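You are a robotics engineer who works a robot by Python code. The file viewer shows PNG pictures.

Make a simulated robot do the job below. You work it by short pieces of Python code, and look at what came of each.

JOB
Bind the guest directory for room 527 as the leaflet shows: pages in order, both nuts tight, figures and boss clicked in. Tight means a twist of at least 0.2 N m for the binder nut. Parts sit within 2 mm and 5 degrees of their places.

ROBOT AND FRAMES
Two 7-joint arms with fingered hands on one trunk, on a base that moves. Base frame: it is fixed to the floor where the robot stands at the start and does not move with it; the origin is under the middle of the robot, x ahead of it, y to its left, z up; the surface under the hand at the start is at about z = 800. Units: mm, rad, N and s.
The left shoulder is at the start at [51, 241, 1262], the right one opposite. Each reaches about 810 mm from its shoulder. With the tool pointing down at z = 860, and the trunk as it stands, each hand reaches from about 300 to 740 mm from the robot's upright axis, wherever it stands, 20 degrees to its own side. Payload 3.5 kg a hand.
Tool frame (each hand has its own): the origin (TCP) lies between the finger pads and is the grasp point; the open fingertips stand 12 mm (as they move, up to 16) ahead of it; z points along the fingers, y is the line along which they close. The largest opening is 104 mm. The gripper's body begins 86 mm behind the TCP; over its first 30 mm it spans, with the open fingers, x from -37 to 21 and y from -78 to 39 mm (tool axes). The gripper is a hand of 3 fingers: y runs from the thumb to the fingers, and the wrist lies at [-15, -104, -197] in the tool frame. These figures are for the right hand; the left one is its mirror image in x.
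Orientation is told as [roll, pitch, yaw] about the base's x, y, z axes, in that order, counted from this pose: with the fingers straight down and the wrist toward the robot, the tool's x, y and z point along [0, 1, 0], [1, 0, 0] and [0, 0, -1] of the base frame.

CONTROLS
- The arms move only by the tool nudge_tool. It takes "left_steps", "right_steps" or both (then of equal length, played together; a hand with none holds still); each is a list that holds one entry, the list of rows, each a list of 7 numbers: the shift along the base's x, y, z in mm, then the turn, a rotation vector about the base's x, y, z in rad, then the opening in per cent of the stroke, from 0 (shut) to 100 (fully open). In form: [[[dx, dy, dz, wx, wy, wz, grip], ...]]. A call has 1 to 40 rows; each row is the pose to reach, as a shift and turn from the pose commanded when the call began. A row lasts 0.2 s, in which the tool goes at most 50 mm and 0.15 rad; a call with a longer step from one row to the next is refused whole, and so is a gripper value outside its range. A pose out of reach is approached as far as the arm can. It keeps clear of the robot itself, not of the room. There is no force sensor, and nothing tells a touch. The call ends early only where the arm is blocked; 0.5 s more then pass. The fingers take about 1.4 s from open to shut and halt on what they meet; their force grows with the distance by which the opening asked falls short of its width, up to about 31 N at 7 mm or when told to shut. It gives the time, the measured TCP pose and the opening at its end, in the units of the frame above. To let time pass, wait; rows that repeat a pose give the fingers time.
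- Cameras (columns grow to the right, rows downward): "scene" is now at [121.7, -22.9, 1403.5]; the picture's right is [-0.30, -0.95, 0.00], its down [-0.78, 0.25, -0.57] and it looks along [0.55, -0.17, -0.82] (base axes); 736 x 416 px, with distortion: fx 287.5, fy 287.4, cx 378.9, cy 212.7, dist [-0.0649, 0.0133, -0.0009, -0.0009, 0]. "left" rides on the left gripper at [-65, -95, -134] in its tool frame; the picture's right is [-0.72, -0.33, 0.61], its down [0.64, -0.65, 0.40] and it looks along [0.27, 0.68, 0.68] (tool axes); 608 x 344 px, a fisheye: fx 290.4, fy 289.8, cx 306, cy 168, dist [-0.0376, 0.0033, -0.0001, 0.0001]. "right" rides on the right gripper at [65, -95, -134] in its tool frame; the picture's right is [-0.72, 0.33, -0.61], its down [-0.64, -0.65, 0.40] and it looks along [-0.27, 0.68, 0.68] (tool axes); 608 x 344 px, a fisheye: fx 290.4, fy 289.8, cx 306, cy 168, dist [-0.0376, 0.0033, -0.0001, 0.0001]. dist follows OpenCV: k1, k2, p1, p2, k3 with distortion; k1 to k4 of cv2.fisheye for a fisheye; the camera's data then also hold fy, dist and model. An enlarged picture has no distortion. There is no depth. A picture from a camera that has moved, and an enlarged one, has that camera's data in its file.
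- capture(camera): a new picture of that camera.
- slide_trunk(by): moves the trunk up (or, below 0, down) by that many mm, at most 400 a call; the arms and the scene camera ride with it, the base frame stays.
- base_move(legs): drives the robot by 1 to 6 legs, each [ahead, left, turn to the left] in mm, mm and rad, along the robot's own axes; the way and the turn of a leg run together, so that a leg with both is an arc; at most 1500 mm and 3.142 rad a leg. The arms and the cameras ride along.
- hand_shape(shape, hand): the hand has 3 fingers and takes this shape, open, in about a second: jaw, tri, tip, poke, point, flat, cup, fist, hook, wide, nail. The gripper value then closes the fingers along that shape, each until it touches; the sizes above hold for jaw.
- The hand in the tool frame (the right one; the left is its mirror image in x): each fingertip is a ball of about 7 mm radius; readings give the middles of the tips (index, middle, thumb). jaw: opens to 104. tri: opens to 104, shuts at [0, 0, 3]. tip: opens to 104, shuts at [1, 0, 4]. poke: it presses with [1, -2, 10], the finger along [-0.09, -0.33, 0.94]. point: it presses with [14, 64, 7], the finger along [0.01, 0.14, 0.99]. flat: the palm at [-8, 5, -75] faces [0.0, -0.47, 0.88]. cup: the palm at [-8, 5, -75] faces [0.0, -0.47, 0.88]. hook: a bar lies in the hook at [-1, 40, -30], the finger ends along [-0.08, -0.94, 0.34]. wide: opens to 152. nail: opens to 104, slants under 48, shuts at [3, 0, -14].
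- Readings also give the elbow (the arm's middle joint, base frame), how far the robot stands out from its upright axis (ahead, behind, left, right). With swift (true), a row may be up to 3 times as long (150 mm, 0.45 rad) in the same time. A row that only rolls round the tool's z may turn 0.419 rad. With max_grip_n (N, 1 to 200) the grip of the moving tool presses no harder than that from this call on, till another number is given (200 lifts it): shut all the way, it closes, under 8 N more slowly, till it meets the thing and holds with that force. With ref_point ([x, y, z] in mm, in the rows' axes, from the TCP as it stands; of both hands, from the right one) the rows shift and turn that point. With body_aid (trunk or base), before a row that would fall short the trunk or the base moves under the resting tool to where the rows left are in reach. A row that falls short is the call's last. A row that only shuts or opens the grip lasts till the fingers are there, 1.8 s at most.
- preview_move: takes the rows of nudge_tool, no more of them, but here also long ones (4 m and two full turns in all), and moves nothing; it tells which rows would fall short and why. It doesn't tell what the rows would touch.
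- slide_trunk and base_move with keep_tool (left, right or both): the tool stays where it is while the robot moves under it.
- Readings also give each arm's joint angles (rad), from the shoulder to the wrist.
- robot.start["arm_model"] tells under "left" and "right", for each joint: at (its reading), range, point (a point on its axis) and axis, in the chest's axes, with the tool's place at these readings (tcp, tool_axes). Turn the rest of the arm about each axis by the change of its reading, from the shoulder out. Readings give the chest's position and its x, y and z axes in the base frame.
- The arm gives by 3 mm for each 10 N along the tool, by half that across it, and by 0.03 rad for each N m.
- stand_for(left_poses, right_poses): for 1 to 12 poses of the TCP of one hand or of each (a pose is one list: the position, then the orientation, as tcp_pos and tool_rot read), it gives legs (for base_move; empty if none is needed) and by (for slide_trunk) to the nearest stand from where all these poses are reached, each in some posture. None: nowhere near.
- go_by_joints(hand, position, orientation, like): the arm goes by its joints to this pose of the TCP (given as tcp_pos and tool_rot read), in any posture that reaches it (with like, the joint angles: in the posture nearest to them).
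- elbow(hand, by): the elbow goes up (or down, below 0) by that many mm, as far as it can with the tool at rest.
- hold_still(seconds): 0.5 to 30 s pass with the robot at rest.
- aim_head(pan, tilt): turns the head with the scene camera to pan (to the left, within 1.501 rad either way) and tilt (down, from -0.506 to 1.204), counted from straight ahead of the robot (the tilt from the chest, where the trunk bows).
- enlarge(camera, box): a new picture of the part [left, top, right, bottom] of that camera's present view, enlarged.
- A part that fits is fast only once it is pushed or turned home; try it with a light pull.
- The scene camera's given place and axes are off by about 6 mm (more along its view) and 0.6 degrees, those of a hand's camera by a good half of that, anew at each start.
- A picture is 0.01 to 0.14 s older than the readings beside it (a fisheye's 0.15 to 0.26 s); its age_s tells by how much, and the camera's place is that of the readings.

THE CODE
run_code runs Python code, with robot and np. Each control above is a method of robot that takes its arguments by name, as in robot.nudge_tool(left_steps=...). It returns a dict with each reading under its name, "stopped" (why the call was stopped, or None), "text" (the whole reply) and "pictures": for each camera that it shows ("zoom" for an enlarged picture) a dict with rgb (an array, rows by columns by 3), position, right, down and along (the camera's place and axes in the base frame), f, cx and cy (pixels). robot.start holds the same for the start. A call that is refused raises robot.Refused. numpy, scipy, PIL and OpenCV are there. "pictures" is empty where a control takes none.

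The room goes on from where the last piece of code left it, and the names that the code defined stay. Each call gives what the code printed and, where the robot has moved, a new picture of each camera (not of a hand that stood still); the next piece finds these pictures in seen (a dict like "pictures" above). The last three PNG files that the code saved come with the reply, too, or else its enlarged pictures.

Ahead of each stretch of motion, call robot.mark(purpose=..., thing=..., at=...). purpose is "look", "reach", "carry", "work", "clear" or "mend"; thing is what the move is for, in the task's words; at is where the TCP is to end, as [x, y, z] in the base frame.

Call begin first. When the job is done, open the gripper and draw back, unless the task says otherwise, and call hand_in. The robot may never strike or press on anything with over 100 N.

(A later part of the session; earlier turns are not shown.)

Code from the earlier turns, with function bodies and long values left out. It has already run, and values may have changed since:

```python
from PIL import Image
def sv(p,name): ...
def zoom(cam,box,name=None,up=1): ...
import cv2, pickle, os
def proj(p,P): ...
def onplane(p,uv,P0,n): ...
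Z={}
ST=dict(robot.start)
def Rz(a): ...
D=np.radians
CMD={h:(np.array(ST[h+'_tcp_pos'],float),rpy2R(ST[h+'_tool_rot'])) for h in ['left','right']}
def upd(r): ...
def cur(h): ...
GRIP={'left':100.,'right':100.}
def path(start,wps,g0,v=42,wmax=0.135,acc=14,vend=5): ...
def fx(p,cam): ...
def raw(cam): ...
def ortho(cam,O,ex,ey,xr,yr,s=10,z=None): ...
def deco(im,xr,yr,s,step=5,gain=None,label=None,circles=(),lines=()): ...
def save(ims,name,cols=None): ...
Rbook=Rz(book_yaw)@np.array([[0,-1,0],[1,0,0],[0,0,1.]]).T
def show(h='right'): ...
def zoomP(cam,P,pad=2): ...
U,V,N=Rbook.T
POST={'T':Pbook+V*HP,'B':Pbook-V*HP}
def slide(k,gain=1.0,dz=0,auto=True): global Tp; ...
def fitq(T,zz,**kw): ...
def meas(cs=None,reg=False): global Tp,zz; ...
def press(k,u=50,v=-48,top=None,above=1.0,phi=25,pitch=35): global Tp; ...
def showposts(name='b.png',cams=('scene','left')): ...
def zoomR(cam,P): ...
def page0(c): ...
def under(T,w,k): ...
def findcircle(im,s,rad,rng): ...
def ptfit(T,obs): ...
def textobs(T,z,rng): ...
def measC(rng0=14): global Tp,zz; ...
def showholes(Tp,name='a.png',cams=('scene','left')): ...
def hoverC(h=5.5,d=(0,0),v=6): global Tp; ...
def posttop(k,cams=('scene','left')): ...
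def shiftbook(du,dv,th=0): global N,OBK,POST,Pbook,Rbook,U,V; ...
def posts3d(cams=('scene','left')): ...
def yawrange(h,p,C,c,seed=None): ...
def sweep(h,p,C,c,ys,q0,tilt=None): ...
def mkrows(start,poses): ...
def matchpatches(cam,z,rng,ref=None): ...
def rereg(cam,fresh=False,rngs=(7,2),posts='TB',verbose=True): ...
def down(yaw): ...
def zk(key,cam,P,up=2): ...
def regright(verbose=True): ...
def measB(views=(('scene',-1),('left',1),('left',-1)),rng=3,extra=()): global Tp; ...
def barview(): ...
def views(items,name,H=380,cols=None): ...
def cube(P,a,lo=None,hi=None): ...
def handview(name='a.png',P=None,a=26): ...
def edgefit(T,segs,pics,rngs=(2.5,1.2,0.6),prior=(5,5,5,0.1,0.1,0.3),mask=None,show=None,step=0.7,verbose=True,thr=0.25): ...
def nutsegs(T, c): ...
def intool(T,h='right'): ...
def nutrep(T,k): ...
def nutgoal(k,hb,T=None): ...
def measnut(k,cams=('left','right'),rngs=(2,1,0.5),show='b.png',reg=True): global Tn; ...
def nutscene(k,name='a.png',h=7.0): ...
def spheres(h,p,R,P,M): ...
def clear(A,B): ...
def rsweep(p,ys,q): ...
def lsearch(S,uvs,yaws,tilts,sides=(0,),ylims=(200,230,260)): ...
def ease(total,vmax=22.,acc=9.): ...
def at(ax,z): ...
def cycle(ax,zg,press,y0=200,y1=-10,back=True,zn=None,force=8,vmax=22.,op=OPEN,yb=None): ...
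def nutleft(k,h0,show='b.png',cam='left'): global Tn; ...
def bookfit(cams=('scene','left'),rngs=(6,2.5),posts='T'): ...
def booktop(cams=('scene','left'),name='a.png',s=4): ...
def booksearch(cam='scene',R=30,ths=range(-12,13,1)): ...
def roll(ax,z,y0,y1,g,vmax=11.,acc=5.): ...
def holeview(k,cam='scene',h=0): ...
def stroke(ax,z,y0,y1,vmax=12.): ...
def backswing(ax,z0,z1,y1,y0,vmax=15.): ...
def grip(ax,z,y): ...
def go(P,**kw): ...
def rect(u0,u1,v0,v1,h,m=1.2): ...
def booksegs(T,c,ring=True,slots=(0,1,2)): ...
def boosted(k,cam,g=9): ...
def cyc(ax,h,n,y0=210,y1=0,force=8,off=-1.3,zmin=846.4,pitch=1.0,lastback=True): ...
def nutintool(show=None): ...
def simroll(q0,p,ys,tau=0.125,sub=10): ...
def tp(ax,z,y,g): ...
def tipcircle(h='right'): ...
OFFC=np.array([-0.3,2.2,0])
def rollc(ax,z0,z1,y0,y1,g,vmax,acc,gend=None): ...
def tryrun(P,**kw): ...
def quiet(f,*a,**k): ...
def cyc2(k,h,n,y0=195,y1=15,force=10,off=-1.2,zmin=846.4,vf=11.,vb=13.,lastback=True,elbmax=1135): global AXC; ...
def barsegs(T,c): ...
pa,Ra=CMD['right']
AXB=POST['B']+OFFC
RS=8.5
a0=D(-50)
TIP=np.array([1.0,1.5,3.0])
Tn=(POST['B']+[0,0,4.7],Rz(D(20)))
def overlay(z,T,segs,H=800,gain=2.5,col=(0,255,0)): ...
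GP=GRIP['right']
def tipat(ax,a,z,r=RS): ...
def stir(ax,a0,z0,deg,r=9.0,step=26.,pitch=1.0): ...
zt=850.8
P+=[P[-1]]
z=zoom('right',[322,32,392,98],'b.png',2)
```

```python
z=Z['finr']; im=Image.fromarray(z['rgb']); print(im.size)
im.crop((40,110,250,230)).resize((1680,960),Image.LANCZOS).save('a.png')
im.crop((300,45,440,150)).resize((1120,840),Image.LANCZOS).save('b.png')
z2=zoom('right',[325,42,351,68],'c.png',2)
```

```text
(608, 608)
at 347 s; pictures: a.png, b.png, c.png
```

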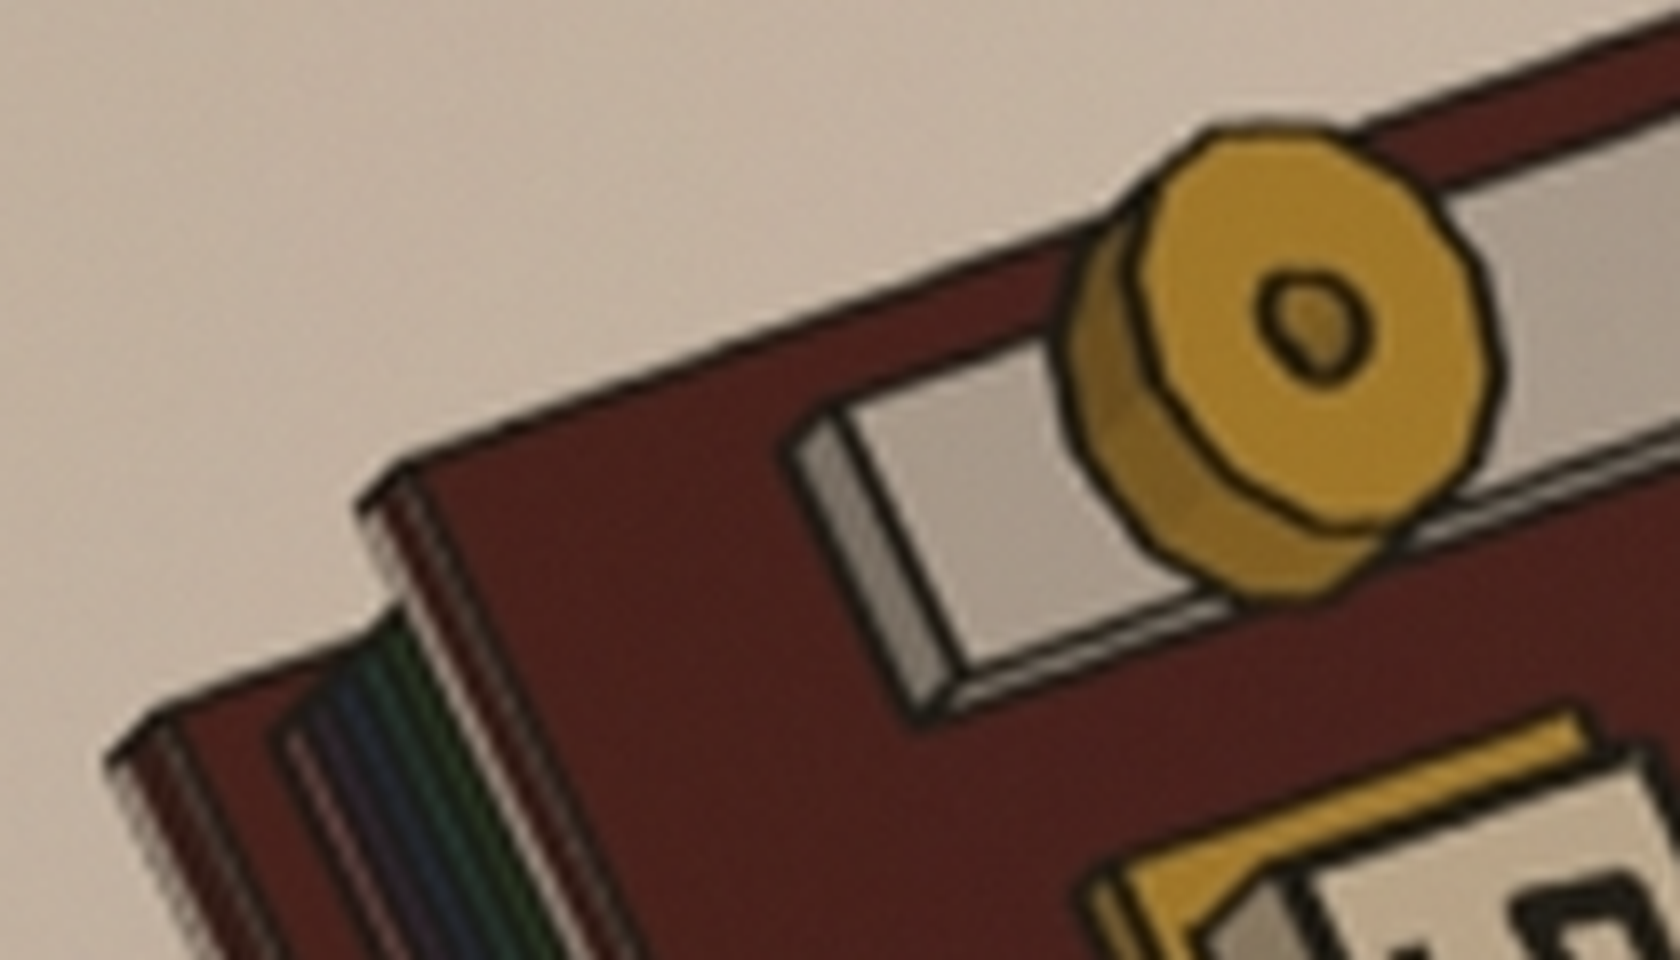

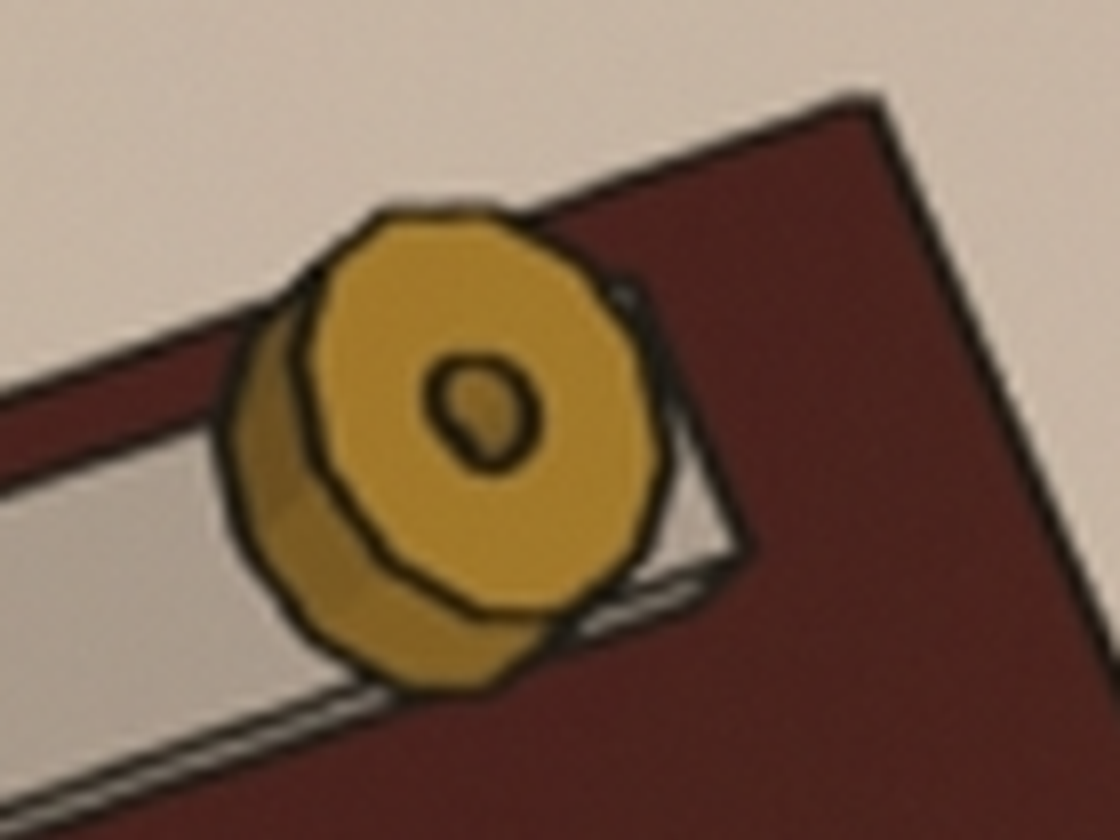

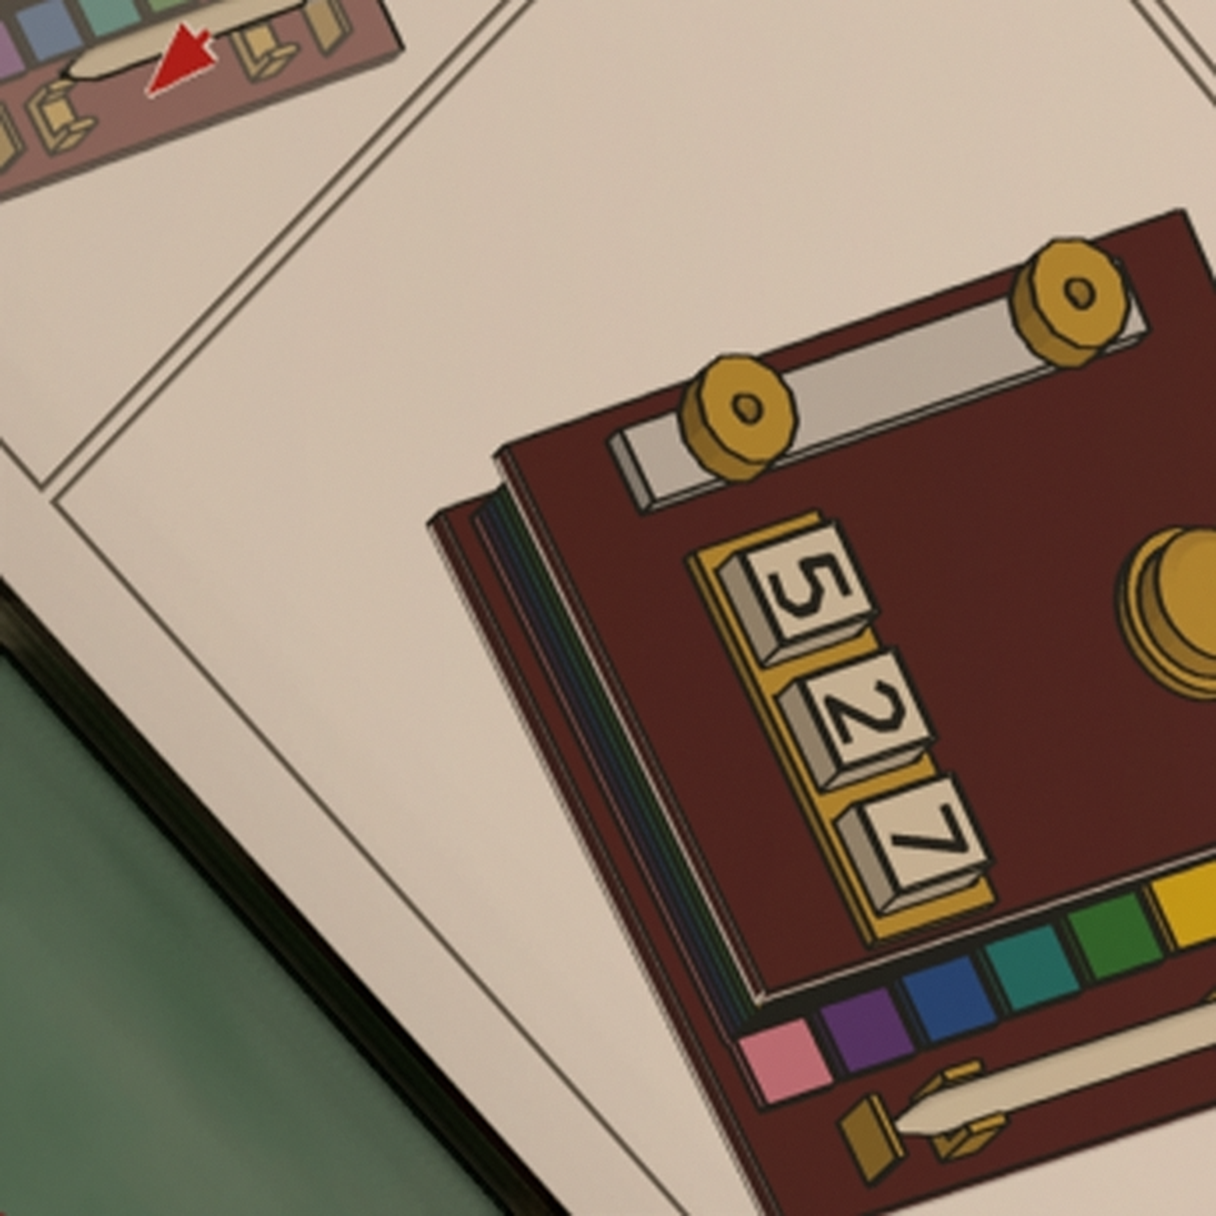

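```python
zr=fx(Z['finr'],'right')
A_=np.array([636,337,803.]);B_=np.array([685,-77,803.]);C_=np.array([830.6,-61.5,1063.9])
ex=(B_-A_)/np.linalg.norm(B_-A_); ey=C_-B_; ey-=ex*(ey@ex); ey/=np.linalg.norm(ey); nl=np.cross(ex,ey); print(ex,ey)
def L2(px): P=onplane(zr,np.array(px,float).reshape(-1,2),B_,nl); return np.c_[(P-B_)@ex,(P-B_)@ey]
fa=lambda p:(np.array(p,float)+.5)/8-.5+[40,110]; fb=lambda p:(np.array(p,float)+.5)/8-.5+[300,45]; f2=lambda p:(np.array(p,float)+.5)/2-.5
barN=L2([fa((833,402)),fa((965,680))]); barF=L2([fb((632,280)),fb((748,550))])
cov=L2([fa((410,465)),fb((875,98)),f2((1044,642)),f2((423,853))]); print('cover',cov)
nB=L2(fa((1316,327)))[0]; nT=L2(fb((484,412)))[0]
vv=(nT-nB)/100; print('v axis',vv,'bar length',np.linalg.norm(barF.mean(0)-barN.mean(0))/np.linalg.norm(vv),'cover length',np.linalg.norm(cov[1]-cov[0])/np.linalg.norm(vv))
ud=(cov[3]-cov[0]+cov[2]-cov[1])/2; print('u dir',ud,'bar width frac',np.linalg.norm(barN[1]-barN[0])/np.linalg.norm(ud))
for Wc in (132,134,136):
    uu=ud/Wc; s=np.hypot(uu[0],vv[0]); se=np.hypot(uu[1],vv[1])/s; zs=s*np.sqrt(1-se**2)
    mid=(barN.mean(0)+barF.mean(0))/2
    st=L2(fa((165,712)))[0]-cov[0]; nh=L2([fa((1130,270)),fa((1058,340)),fa((1330,530)),fa((1255,597))]); bt=L2([fa((785,450)),fa((920,722))])
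    print(Wc,'orth',round((uu[0]*uu[1]+vv[0]*vv[1])/s**2,3),'elev',round(np.degrees(np.arcsin(se)),1),'stack',st/zs,'nut top over bar',((nB+nT)/2-mid)/zs,'NH',(nh[0]-nh[1])/zs,(nh[2]-nh[3])/zs,'bar',(barN-bt).mean(0)/zs)
```

```text
[ 0.12 -0.99  0.  ] [0.49 0.06 0.87]
cover [[-254.54   36.69]
 [-230.3    86.63]
 [-184.57   74.3 ]
 [-208.37   23.98]]
v axis [0.12 0.24] bar length 150.2767757778395 cover length 204.16281869191852
u dir [ 45.95 -12.52] bar width frac 0.1319840893879907
132 orth -0.03 elev 45.6 stack [ -0.03 -27.46] nut top over bar [-0.12 11.88] NH [0.12 7.8 ] [0.43 7.86] bar [0.09 5.07]
134 orth -0.023 elev 46.2 stack [ -0.04 -28.18] nut top over bar [-0.12 12.19] NH [0.12 8.  ] [0.44 8.06] bar [0.09 5.21]
136 orth -0.017 elev 46.9 stack [ -0.04 -28.92] nut top over bar [-0.12 12.51] NH [0.12 8.21] [0.45 8.27] bar [0.09 5.34]
at 347 s; pictures: none, as the robot has not moved
```

```python
pa,Ra=CMD['right']; AXB=POST['B']+OFFC; CEN=np.array([-1.3,0,0]); zg=852.2
P=[(pa+np.array(d_),Ra,GP) for d_ in ([-4,3,2],[-7,3.5,8],[-7,4,18])]
g1=tp(AXB,zg+30,75,GP)
P+=path(P[-1][:2],[dict(p=g1[0],R=g1[1])],GP,vend=10)
robot.mark(purpose='reach',thing='first binder nut',at=[float(x) for x in tp(AXB,zg,75,GP)[0]])
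r=go(P)
r=upd(robot.hand_shape(shape='jaw',hand='right')); show('right'); GRIP['right']=100.
r=go([tp(AXB,zg+h,75,g) for h,g in ((28,80),(26,60),(24,44),(22,42),(22,42),(22,42))])
bookfit(cams=('left','scene'),rngs=(4,2))
Tn=(Tn[0],Rz(D(6)))
nutleft('B',4.5,None)
p,R=cur('right'); z=zoomR('right',cube(POST['B']+[0,0,4.5],22,-12,5)); T=edgefit((POST['B']+OFFC+[0,0,4.5],Tn[1]),nutsegs,[z],rngs=(4,2,1,0.6),prior=(5,5,2,0.02,0.02,0.3),show='b.png'); intool(T); NUTT=R.T@(T[0]-p)
def notches(k,cam,h=4.5,T=None,g=None):
    O=POST[k]+[0,0,h] if T is None else T[0]; z=zoomP(cam,cube(O,8,-1,1)) if T is None else zoomR(cam,cube(O,8,-1,1))
    return deco(ortho(cam,O,U,V,(-14,14),(-14,14),22,z if 0 else (zoomP(cam,cube(O,14,-1,1)) if T is None else zoomR(cam,cube(O,14,-1,1)))),(-14,14),(-14,14),22,100,gain=g,label=cam)
save([notches('B','left'),notches('B','right',T=T)],'a.png')
```

```text
right t 349.9 tcp [414.1  77.5 880.8] err [ 0.51 -0.3  -1.4 ] mrad [-3. -6.  1.] w 0.0 q [ 0.67  0.48 -1.08  1.99  0.45 -1.23  0.5 ] elb [441.4, -302.1, 1037.4] chestz 1265.2 stop None
right t 350.8 tcp [414.1  77.4 880.7] err [ 0.51 -0.4  -1.5 ] mrad [-4. -2. -2.] w 95.7 q [ 0.67  0.48 -1.08  1.99  0.44 -1.23  0.5 ] elb [441.4, -302.1, 1037.4] chestz 1265.2 stop None
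right t 352.6 tcp [412.9  77.5 873.1] err [-0.69 -0.3  -1.1 ] mrad [-4. -2. -2.] w 42.2 q [ 0.67  0.48 -1.11  1.97  0.43 -1.2   0.52] elb [444.6, -301.0, 1038.4] chestz 1264.0 stop None
6 du,dv,deg [-0.64 -0.1 ] -0.07 res [0.11 0.02 0.39 0.34 0.12 0.22]
6 du,dv,deg [ 0.02 -0.01] -0.01 res [0.12 0.03 0.36 0.31 0.1  0.23]
Pbook [454.73 105.47 848.58] yaw 36.56 B [414.65  75.75 848.58] T [494.81 135.19 848.58]
edgefit n [124] inl 0.8 med 0.082
nut top rel. post top [ 0.88 -0.86  2.07] bottom [ 0.59 -0.74 -7.07] lean u,v deg [ 1.83 -0.75] corner dir 9.3
height if centred 3.86 across [-0.16 -0.54]
edgefit n [140] inl 0.89 med 0.055
in tool [-0.24  0.19 19.31] tilt(deg) about tool x,y [2.12 0.41] corner dir 6.8
at 353 s; pictures: scene, right, b.png, a.png
```

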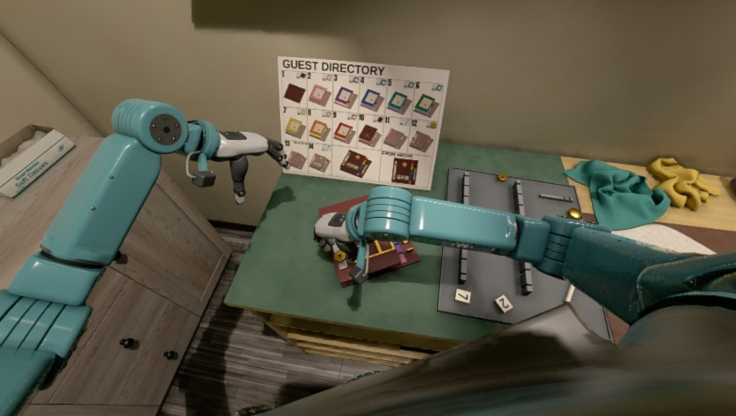

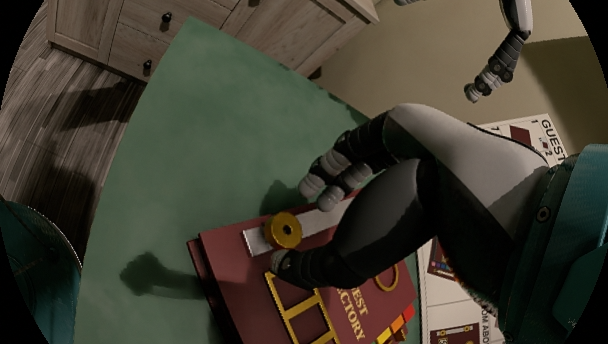

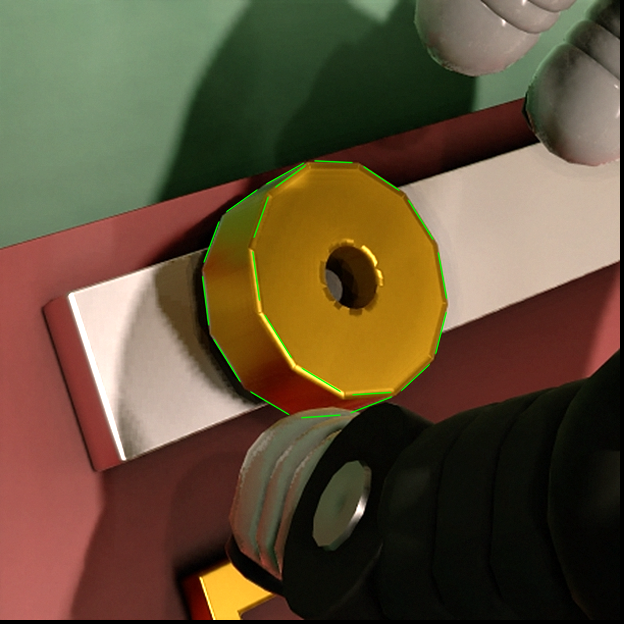

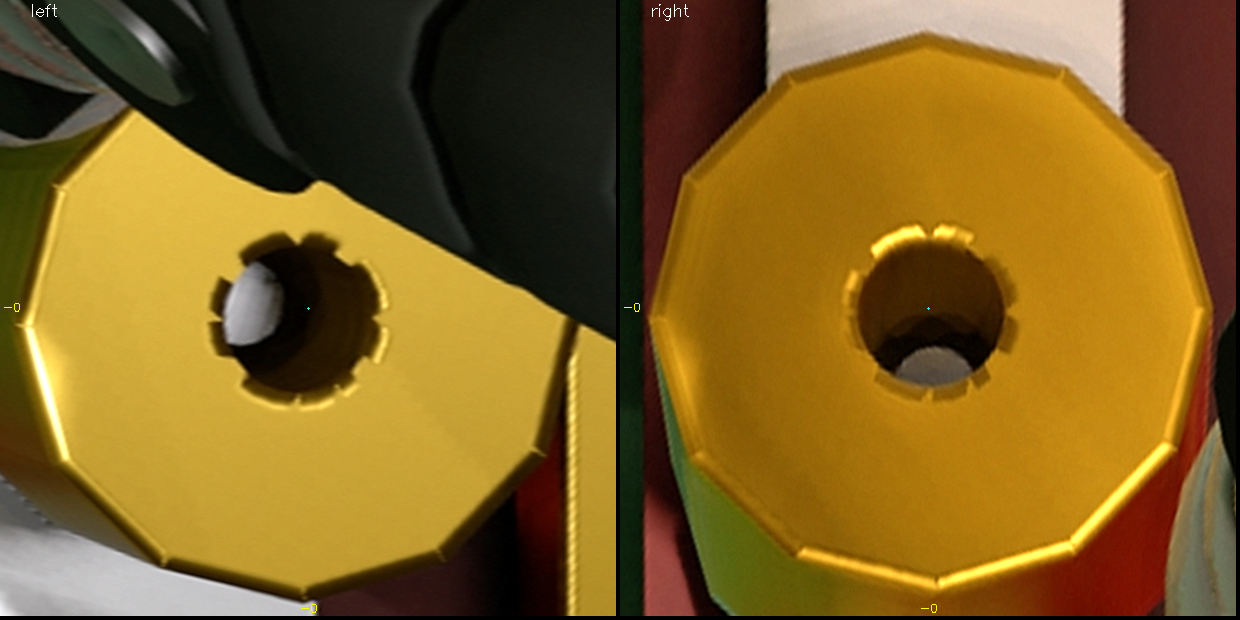

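```python
pa,Ra=CMD['right']; p1=pa+Ra@[-0.25,1.2,0]; p1[2]=852.4; CEN=np.array([-1.0,0,0]); AXB=p1+Ra@CEN; zg=852.4
GN=14.5
P=[(pa+(p1-pa)*np.array([min(1,s*1.6),min(1,s*1.6),s]),Ra,g) for s,g in ((0.25,42),(0.6,38),(0.9,34),(1.0,32))]+[(p1,Ra,GN)]*4
robot.mark(purpose='work',thing='first binder nut',at=[float(x) for x in p1])
r=go(P,max_grip_n=22); print(ST['right_fingertips'],tipcircle())
def nutangle(k,name=None):
    """corner direction of the nut relative to the book, mod 30, from the scene and right cameras"""
    global Tn
    out=[]
    p,R=cur('right'); z=zoomR('right',cube(POST[k]+[0,0,4.5],22,-12,5)); O=POST[k]+OFFC+[0,0,4.5]
    x,y=findcircle(ortho('right',O,np.array([1.,0,0]),np.array([0,1.,0]),(-24,24),(-24,24),10,z),10,12.6,8); O=O+[x,y,0]
    im=ortho('right',O,U,V,(-15,15),(-15,15),20,z); I=cv2.GaussianBlur(np.log(im.astype(np.float32)+8),(0,0),2); gx=cv2.Sobel(I,cv2.CV_32F,1,0); gy=-cv2.Sobel(I,cv2.CV_32F,0,1)
    yy,xx=np.mgrid[:600,:600]; xx=(xx-299.5)/20; yy=(299.5-yy)/20; rr=np.hypot(xx,yy); m=(rr>11.3)&(rr<13.8); ang=np.arctan2(gy,gx); w=np.hypot(gx,gy)*m[...,None]*(np.abs(np.cos(ang-np.arctan2(yy,xx)[...,None]))>0.93)
    s=(w**2*np.exp(12j*ang)).sum(); a=(np.degrees(np.angle(s))/12+15)%30
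    print('corner rel. book',round(a,1),'quality',round(abs(s)/(w**2).sum(),2),'nut in tool',(R.T@(O-p)).round(1))
    return deco(im,(-15,15),(-15,15),20,100)
im0=nutangle('B')
if 14<ST['right_grip_width']<24:
    P=[tp(AXB,zg,75-a,GN) for a in (3,7,12,17,22,27,30,30,30)]
    r=go(P); print(ST['right_fingertips'],tipcircle())
    im1=nutangle('B'); save([im0,im1],'a.png'); handview('b.png')
    bookfit(cams=('left','scene'),rngs=(4,2))
```

```text
right t 355.2 tcp [415.3  77.5 851.8] err [ 1.16 -1.4  -0.6 ] mrad [-4. -2. -2.] w 19.8 q [ 0.64  0.48 -1.12  1.92  0.41 -1.14  0.5 ] elb [438.6, -301.1, 1031.6] chestz 1264.0 stop None
[[6.4, 14.7, 4.0], [-11.2, 13.3, 1.6], [0.0, -17.7, 2.0]] (array([-1.24, -0.62]), np.float64(17.121124388925022))
corner rel. book 0.6 quality 0.44 nut in tool [ 0.5 -0.8 -1.3]
right t 357.3 tcp [415.8  79.2 853.5] err [ 1.4  -0.15  1.1 ] mrad [-0. -3. -2.] w 15.5 q [ 0.51  0.31 -1.05  1.93  0.01 -1.46  0.93] elb [392.3, -277.9, 996.1] chestz 1264.1 stop None
[[6.1, 11.9, 4.3], [-11.4, 11.4, 2.8], [-0.7, -17.5, 2.9]] (array([-2.27, -1.65]), np.float64(15.927088923223288))
corner rel. book 29.7 quality 0.32 nut in tool [ 1.5 -3.2  0.4]
7 du,dv,deg [0.28 0.48] -0.08 res [0.15 0.11 0.32 0.22 0.18 0.17 0.3 ]
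7 du,dv,deg [-0.05  0.  ] -0.02 res [0.16 0.1  0.31 0.17 0.22 0.18 0.29]
Pbook [455.26 105.58 848.58] yaw 36.46 B [415.13  75.92 848.58] T [495.4  135.23 848.58]
at 357 s; pictures: scene, right, a.png, b.png
```

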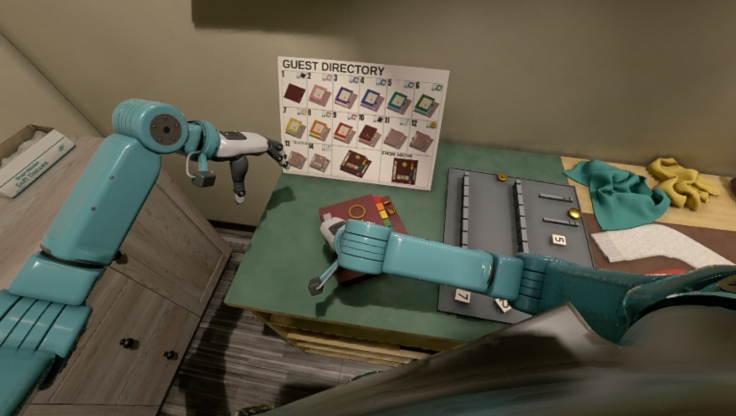

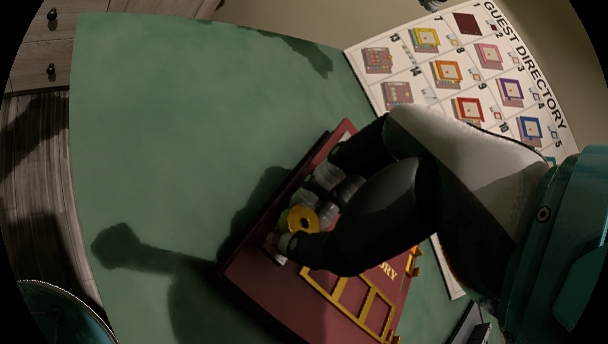

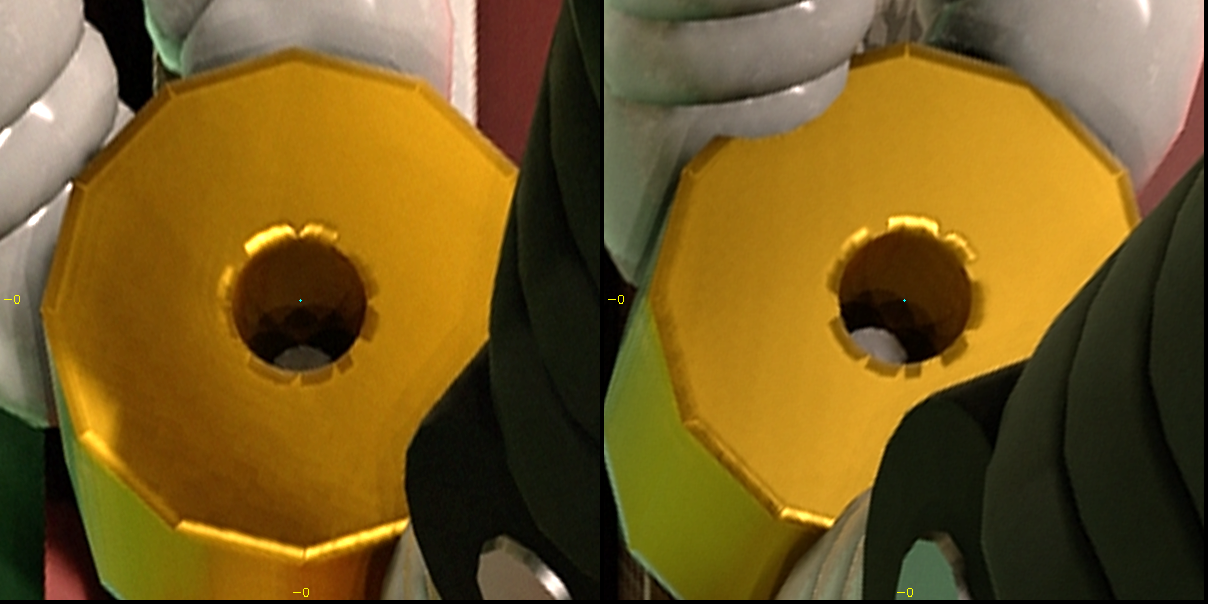

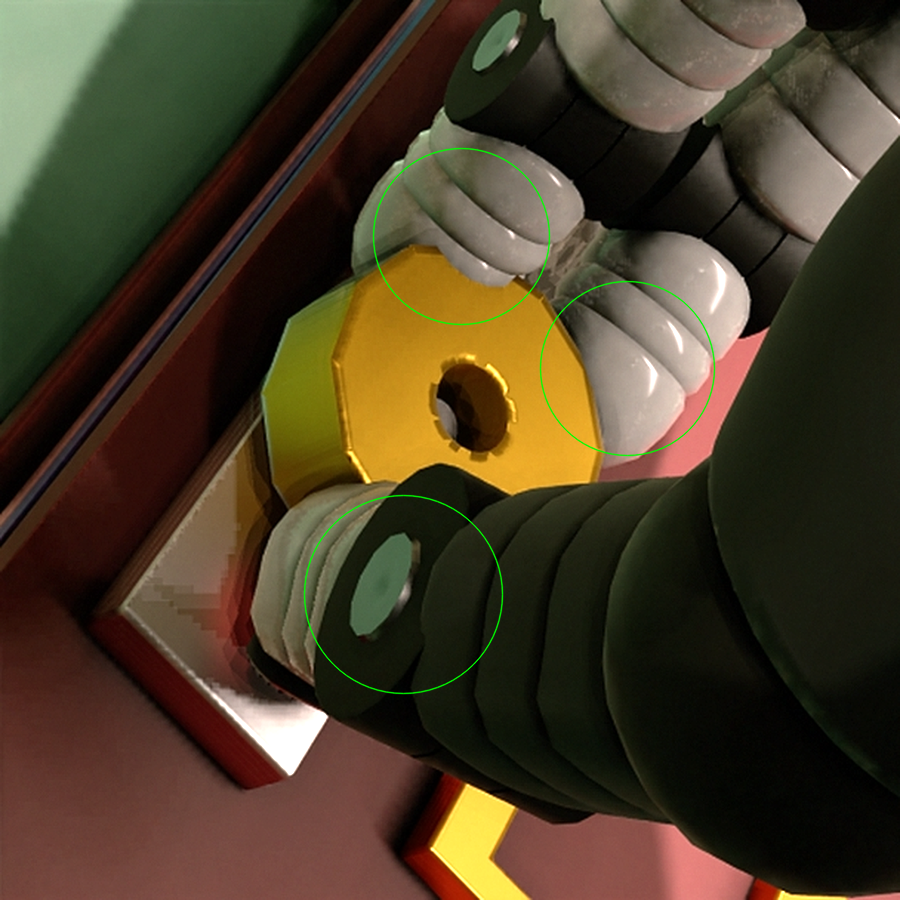

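```python
P=[tp(AXB,zg-0.8,45-a,GN) for a in (3,7,12,17,22,25,25,25)]
r=go(P); print(ST['right_fingertips'],tipcircle())
im2=nutangle('B'); save([im1,im2],'a.png'); handview('b.png')
bookfit(cams=('left','scene'),rngs=(4,2))
```

```text
right t 359.0 tcp [415.7  78.9 853.5] err [ 0.93 -0.68  1.9 ] mrad [-1.  4.  4.] w 15.0 q [ 0.46  0.14 -1.02  1.84 -0.23 -1.71  1.22] elb [354.4, -239.3, 985.8] chestz 1263.9 stop None
[[7.3, 11.5, 4.0], [-10.8, 12.1, 4.1], [-3.5, -17.1, 3.5]] (array([-2.18, -1.26]), np.float64(15.896443436087013))
corner rel. book 16.9 quality 0.5 nut in tool [-1.4 -1.4  0.4]
9 du,dv,deg [ 0.16 -0.06] -0.0 res [0.29 0.17 0.17 0.15 0.16 0.16 0.11 0.3  0.5 ]
9 du,dv,deg [ 0. -0.] 0.0 res [0.3  0.17 0.17 0.17 0.16 0.16 0.12 0.3  0.52]
Pbook [455.3  105.41 848.58] yaw 36.46 B [415.17  75.76 848.58] T [495.44 135.07 848.58]
at 359 s; pictures: scene, right, a.png, b.png
```

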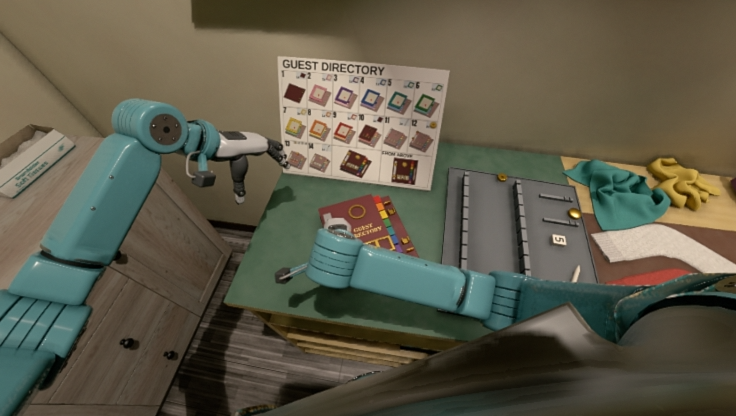

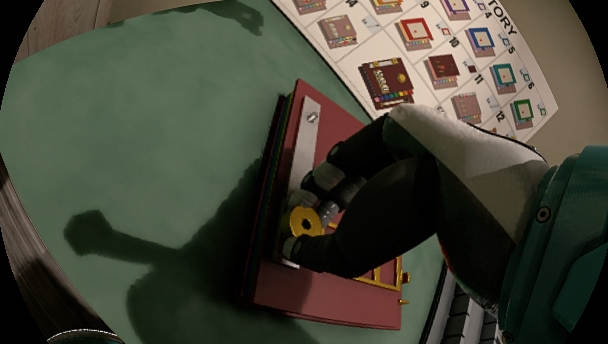

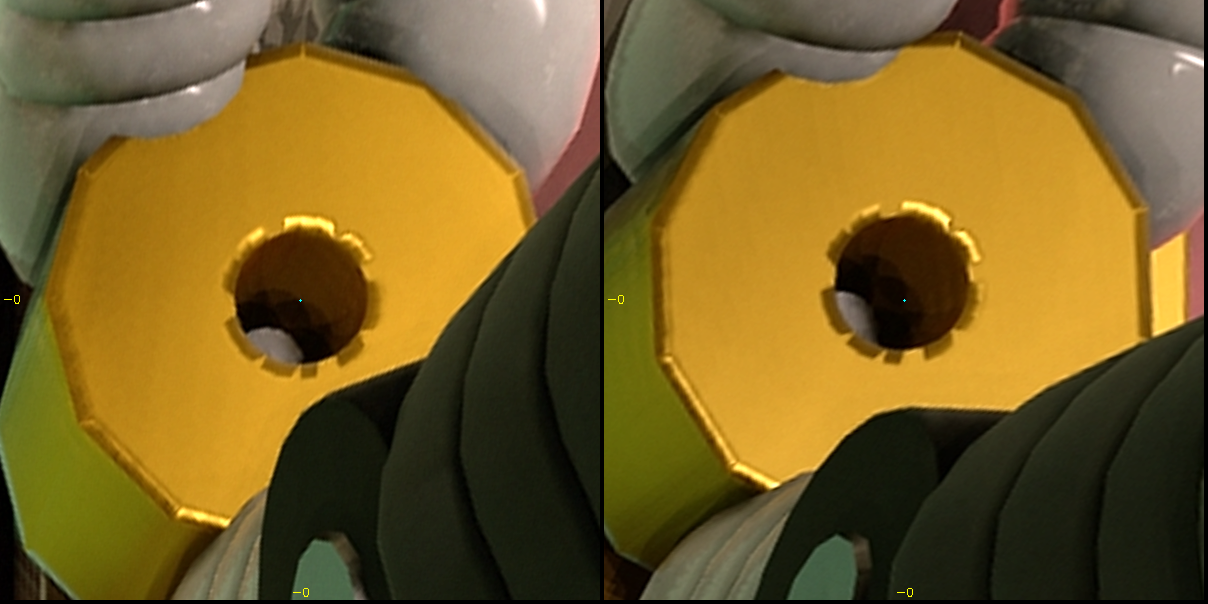

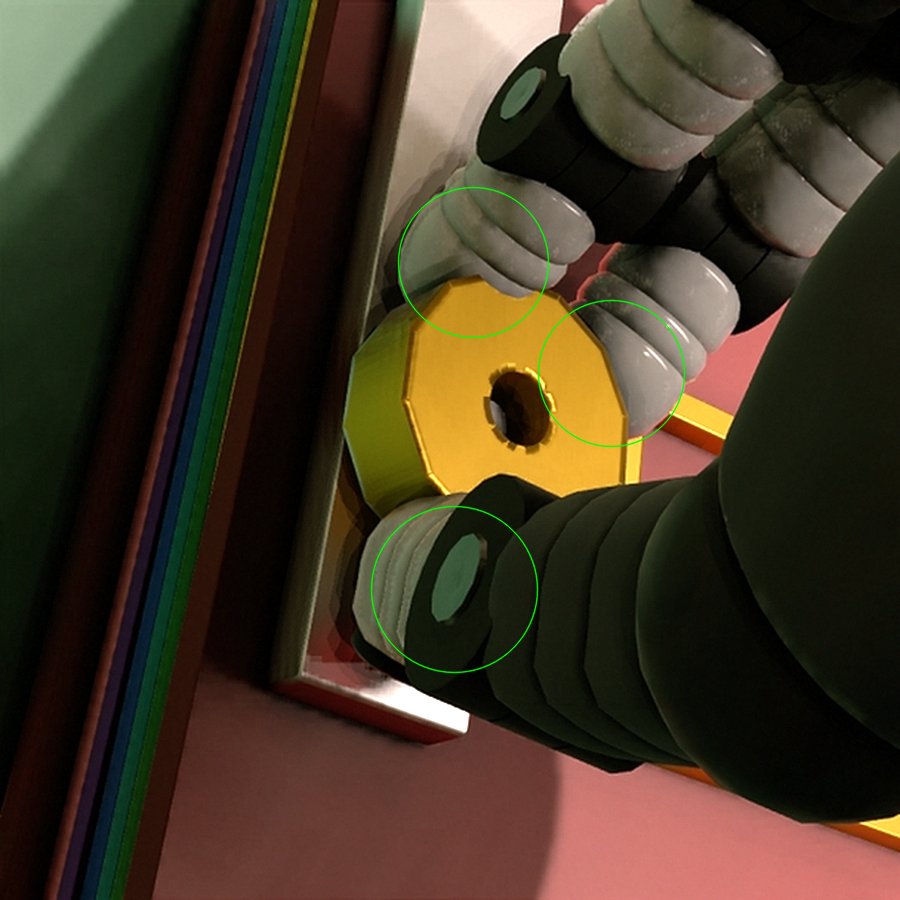

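```python
GN=11.0; CEN=np.array([-0.2,0,0])
P=[tp(AXB,zg-1.3,20,GN)]*2+[tp(AXB,zg-1.3,20-a,GN) for a in (3,6,9,12,12,12)]
r=go(P,max_grip_n=28); print(ST['right_fingertips'],tipcircle())
im3=nutangle('B'); save([im2,im3],'a.png'); handview('b.png')
bookfit(cams=('left','scene'),rngs=(4,2))
```

```text
right t 361.3 tcp [415.5  78.7 852.4] err [ 0.42 -0.14  1.3 ] mrad [ 1. -1. -2.] w 12.7 q [ 0.44  0.05 -1.    1.76 -0.33 -1.82  1.34] elb [336.1, -221.7, 983.6] chestz 1263.9 stop None
[[6.8, 10.5, 3.7], [-11.1, 11.9, 3.8], [-3.4, -16.5, 2.7]] (array([-3.12, -1.18]), np.float64(15.322818470407327))
corner rel. book 2.2 quality 0.46 nut in tool [-0.8 -1.5 -0.7]
12 du,dv,deg [ 0.27 -0.12] 0.04 res [0.24 0.17 0.01 0.41 0.19 0.19 0.19 0.13 0.04 0.13 0.29 0.43]
12 du,dv,deg [0.01 0.01] -0.01 res [0.23 0.16 0.03 0.4  0.16 0.17 0.18 0.13 0.04 0.14 0.29 0.46]
Pbook [455.39 105.12 848.58] yaw 36.49 B [415.27  75.44 848.58] T [495.51 134.79 848.58]
at 361 s; pictures: scene, right, a.png, b.png
```

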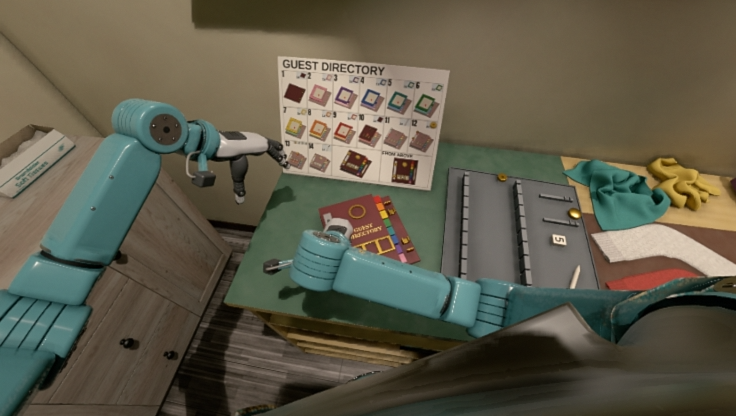

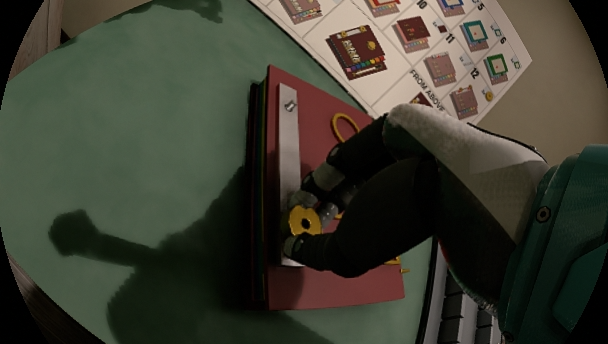

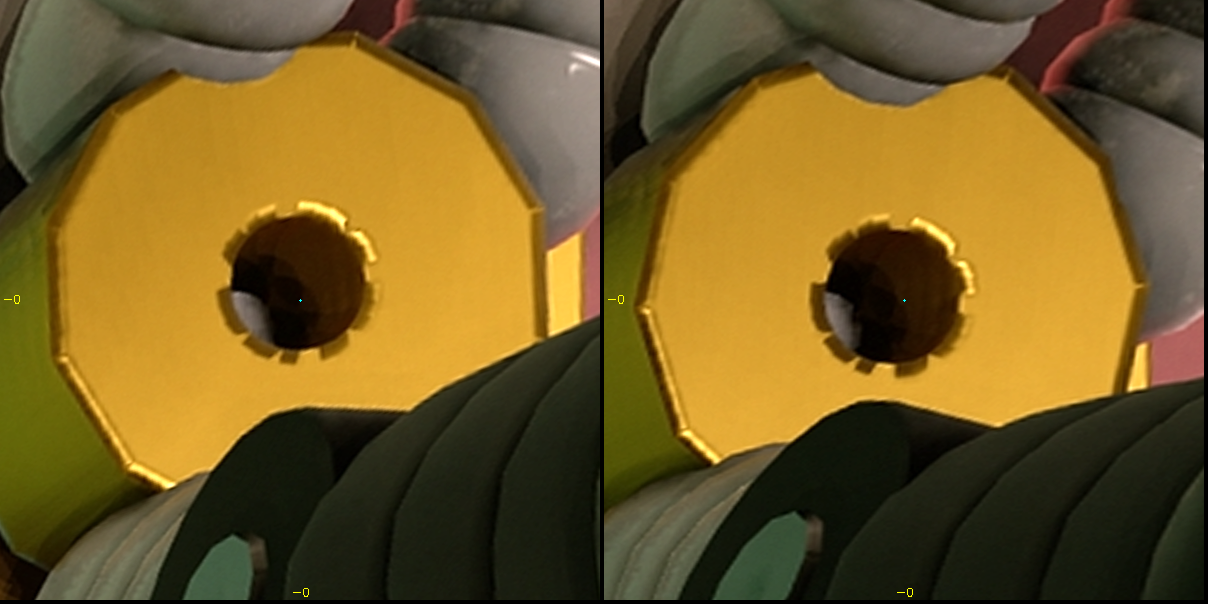

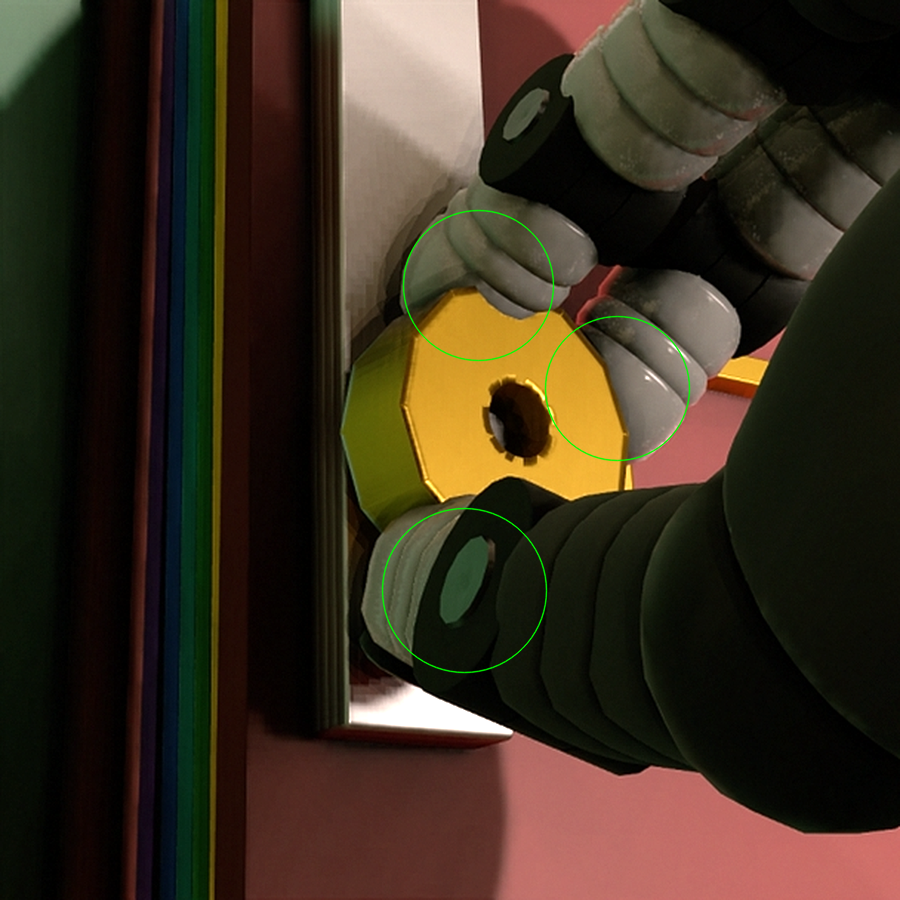

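```python
zg=851.3; CEN=np.array([-0.5,0,0])
def regrip(ax,z,y1,y0,gn,force):
    P=[tp(ax,z,y1,38)]*3+rollc(ax,z,z,y1,y0,38,12,5,32); P+=[P[-1]]+[tp(ax,z,y0,gn)]*4
    return go(P,max_grip_n=force)
def twist(ax,z,y0,y1,gn,v=6):
    P=rollc(ax,z,z,y0,y1,gn,v,3); return go(P+[P[-1]]*2)
GN=12.5
r=regrip(AXB,zg,8,80,GN,28); print(ST['right_fingertips'],tipcircle()); ims=[nutangle('B')]
if 11<ST['right_grip_width']<24:
    r=twist(AXB,zg,80,55,GN); print(ST['right_fingertips'],tipcircle()); ims.append(nutangle('B'))
save(ims,'a.png'); handview('b.png')
```

```text
right t 367.3 tcp [415.   77.3 851.7] err [ 0.38 -1.43  0.4 ] mrad [-5.  1.  1.] w 16.6 q [ 0.66  0.5  -1.13  1.9   0.5  -1.09  0.4 ] elb [442.0, -300.8, 1035.8] chestz 1264.2 stop None
[[7.2, 16.3, 4.7], [-10.6, 12.4, 1.0], [-0.9, -16.4, 3.0]] (array([1.36, 0.39]), np.float64(16.94503199006028))
corner rel. book 15.3 quality 0.49 nut in tool [ 2.2  0.3 -1.4]
right t 369.1 tcp [413.   79.  851.2] err [-1.7   0.07 -0.1 ] mrad [ 1.  2. 13.] w 16.0 q [ 0.55  0.38 -1.08  1.94  0.14 -1.33  0.8 ] elb [406.6, -291.5, 1009.4] chestz 1264.3 stop None
[[7.6, 14.1, 4.4], [-10.4, 12.8, 2.4], [-5.8, -16.6, 1.8]] (array([-0.38, -0.69]), np.float64(16.806513684995227))
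corner rel. book 1.5 quality 0.42 nut in tool [-1.8 -1.5 -1.9]
at 369 s; pictures: scene, right, a.png, b.png
```

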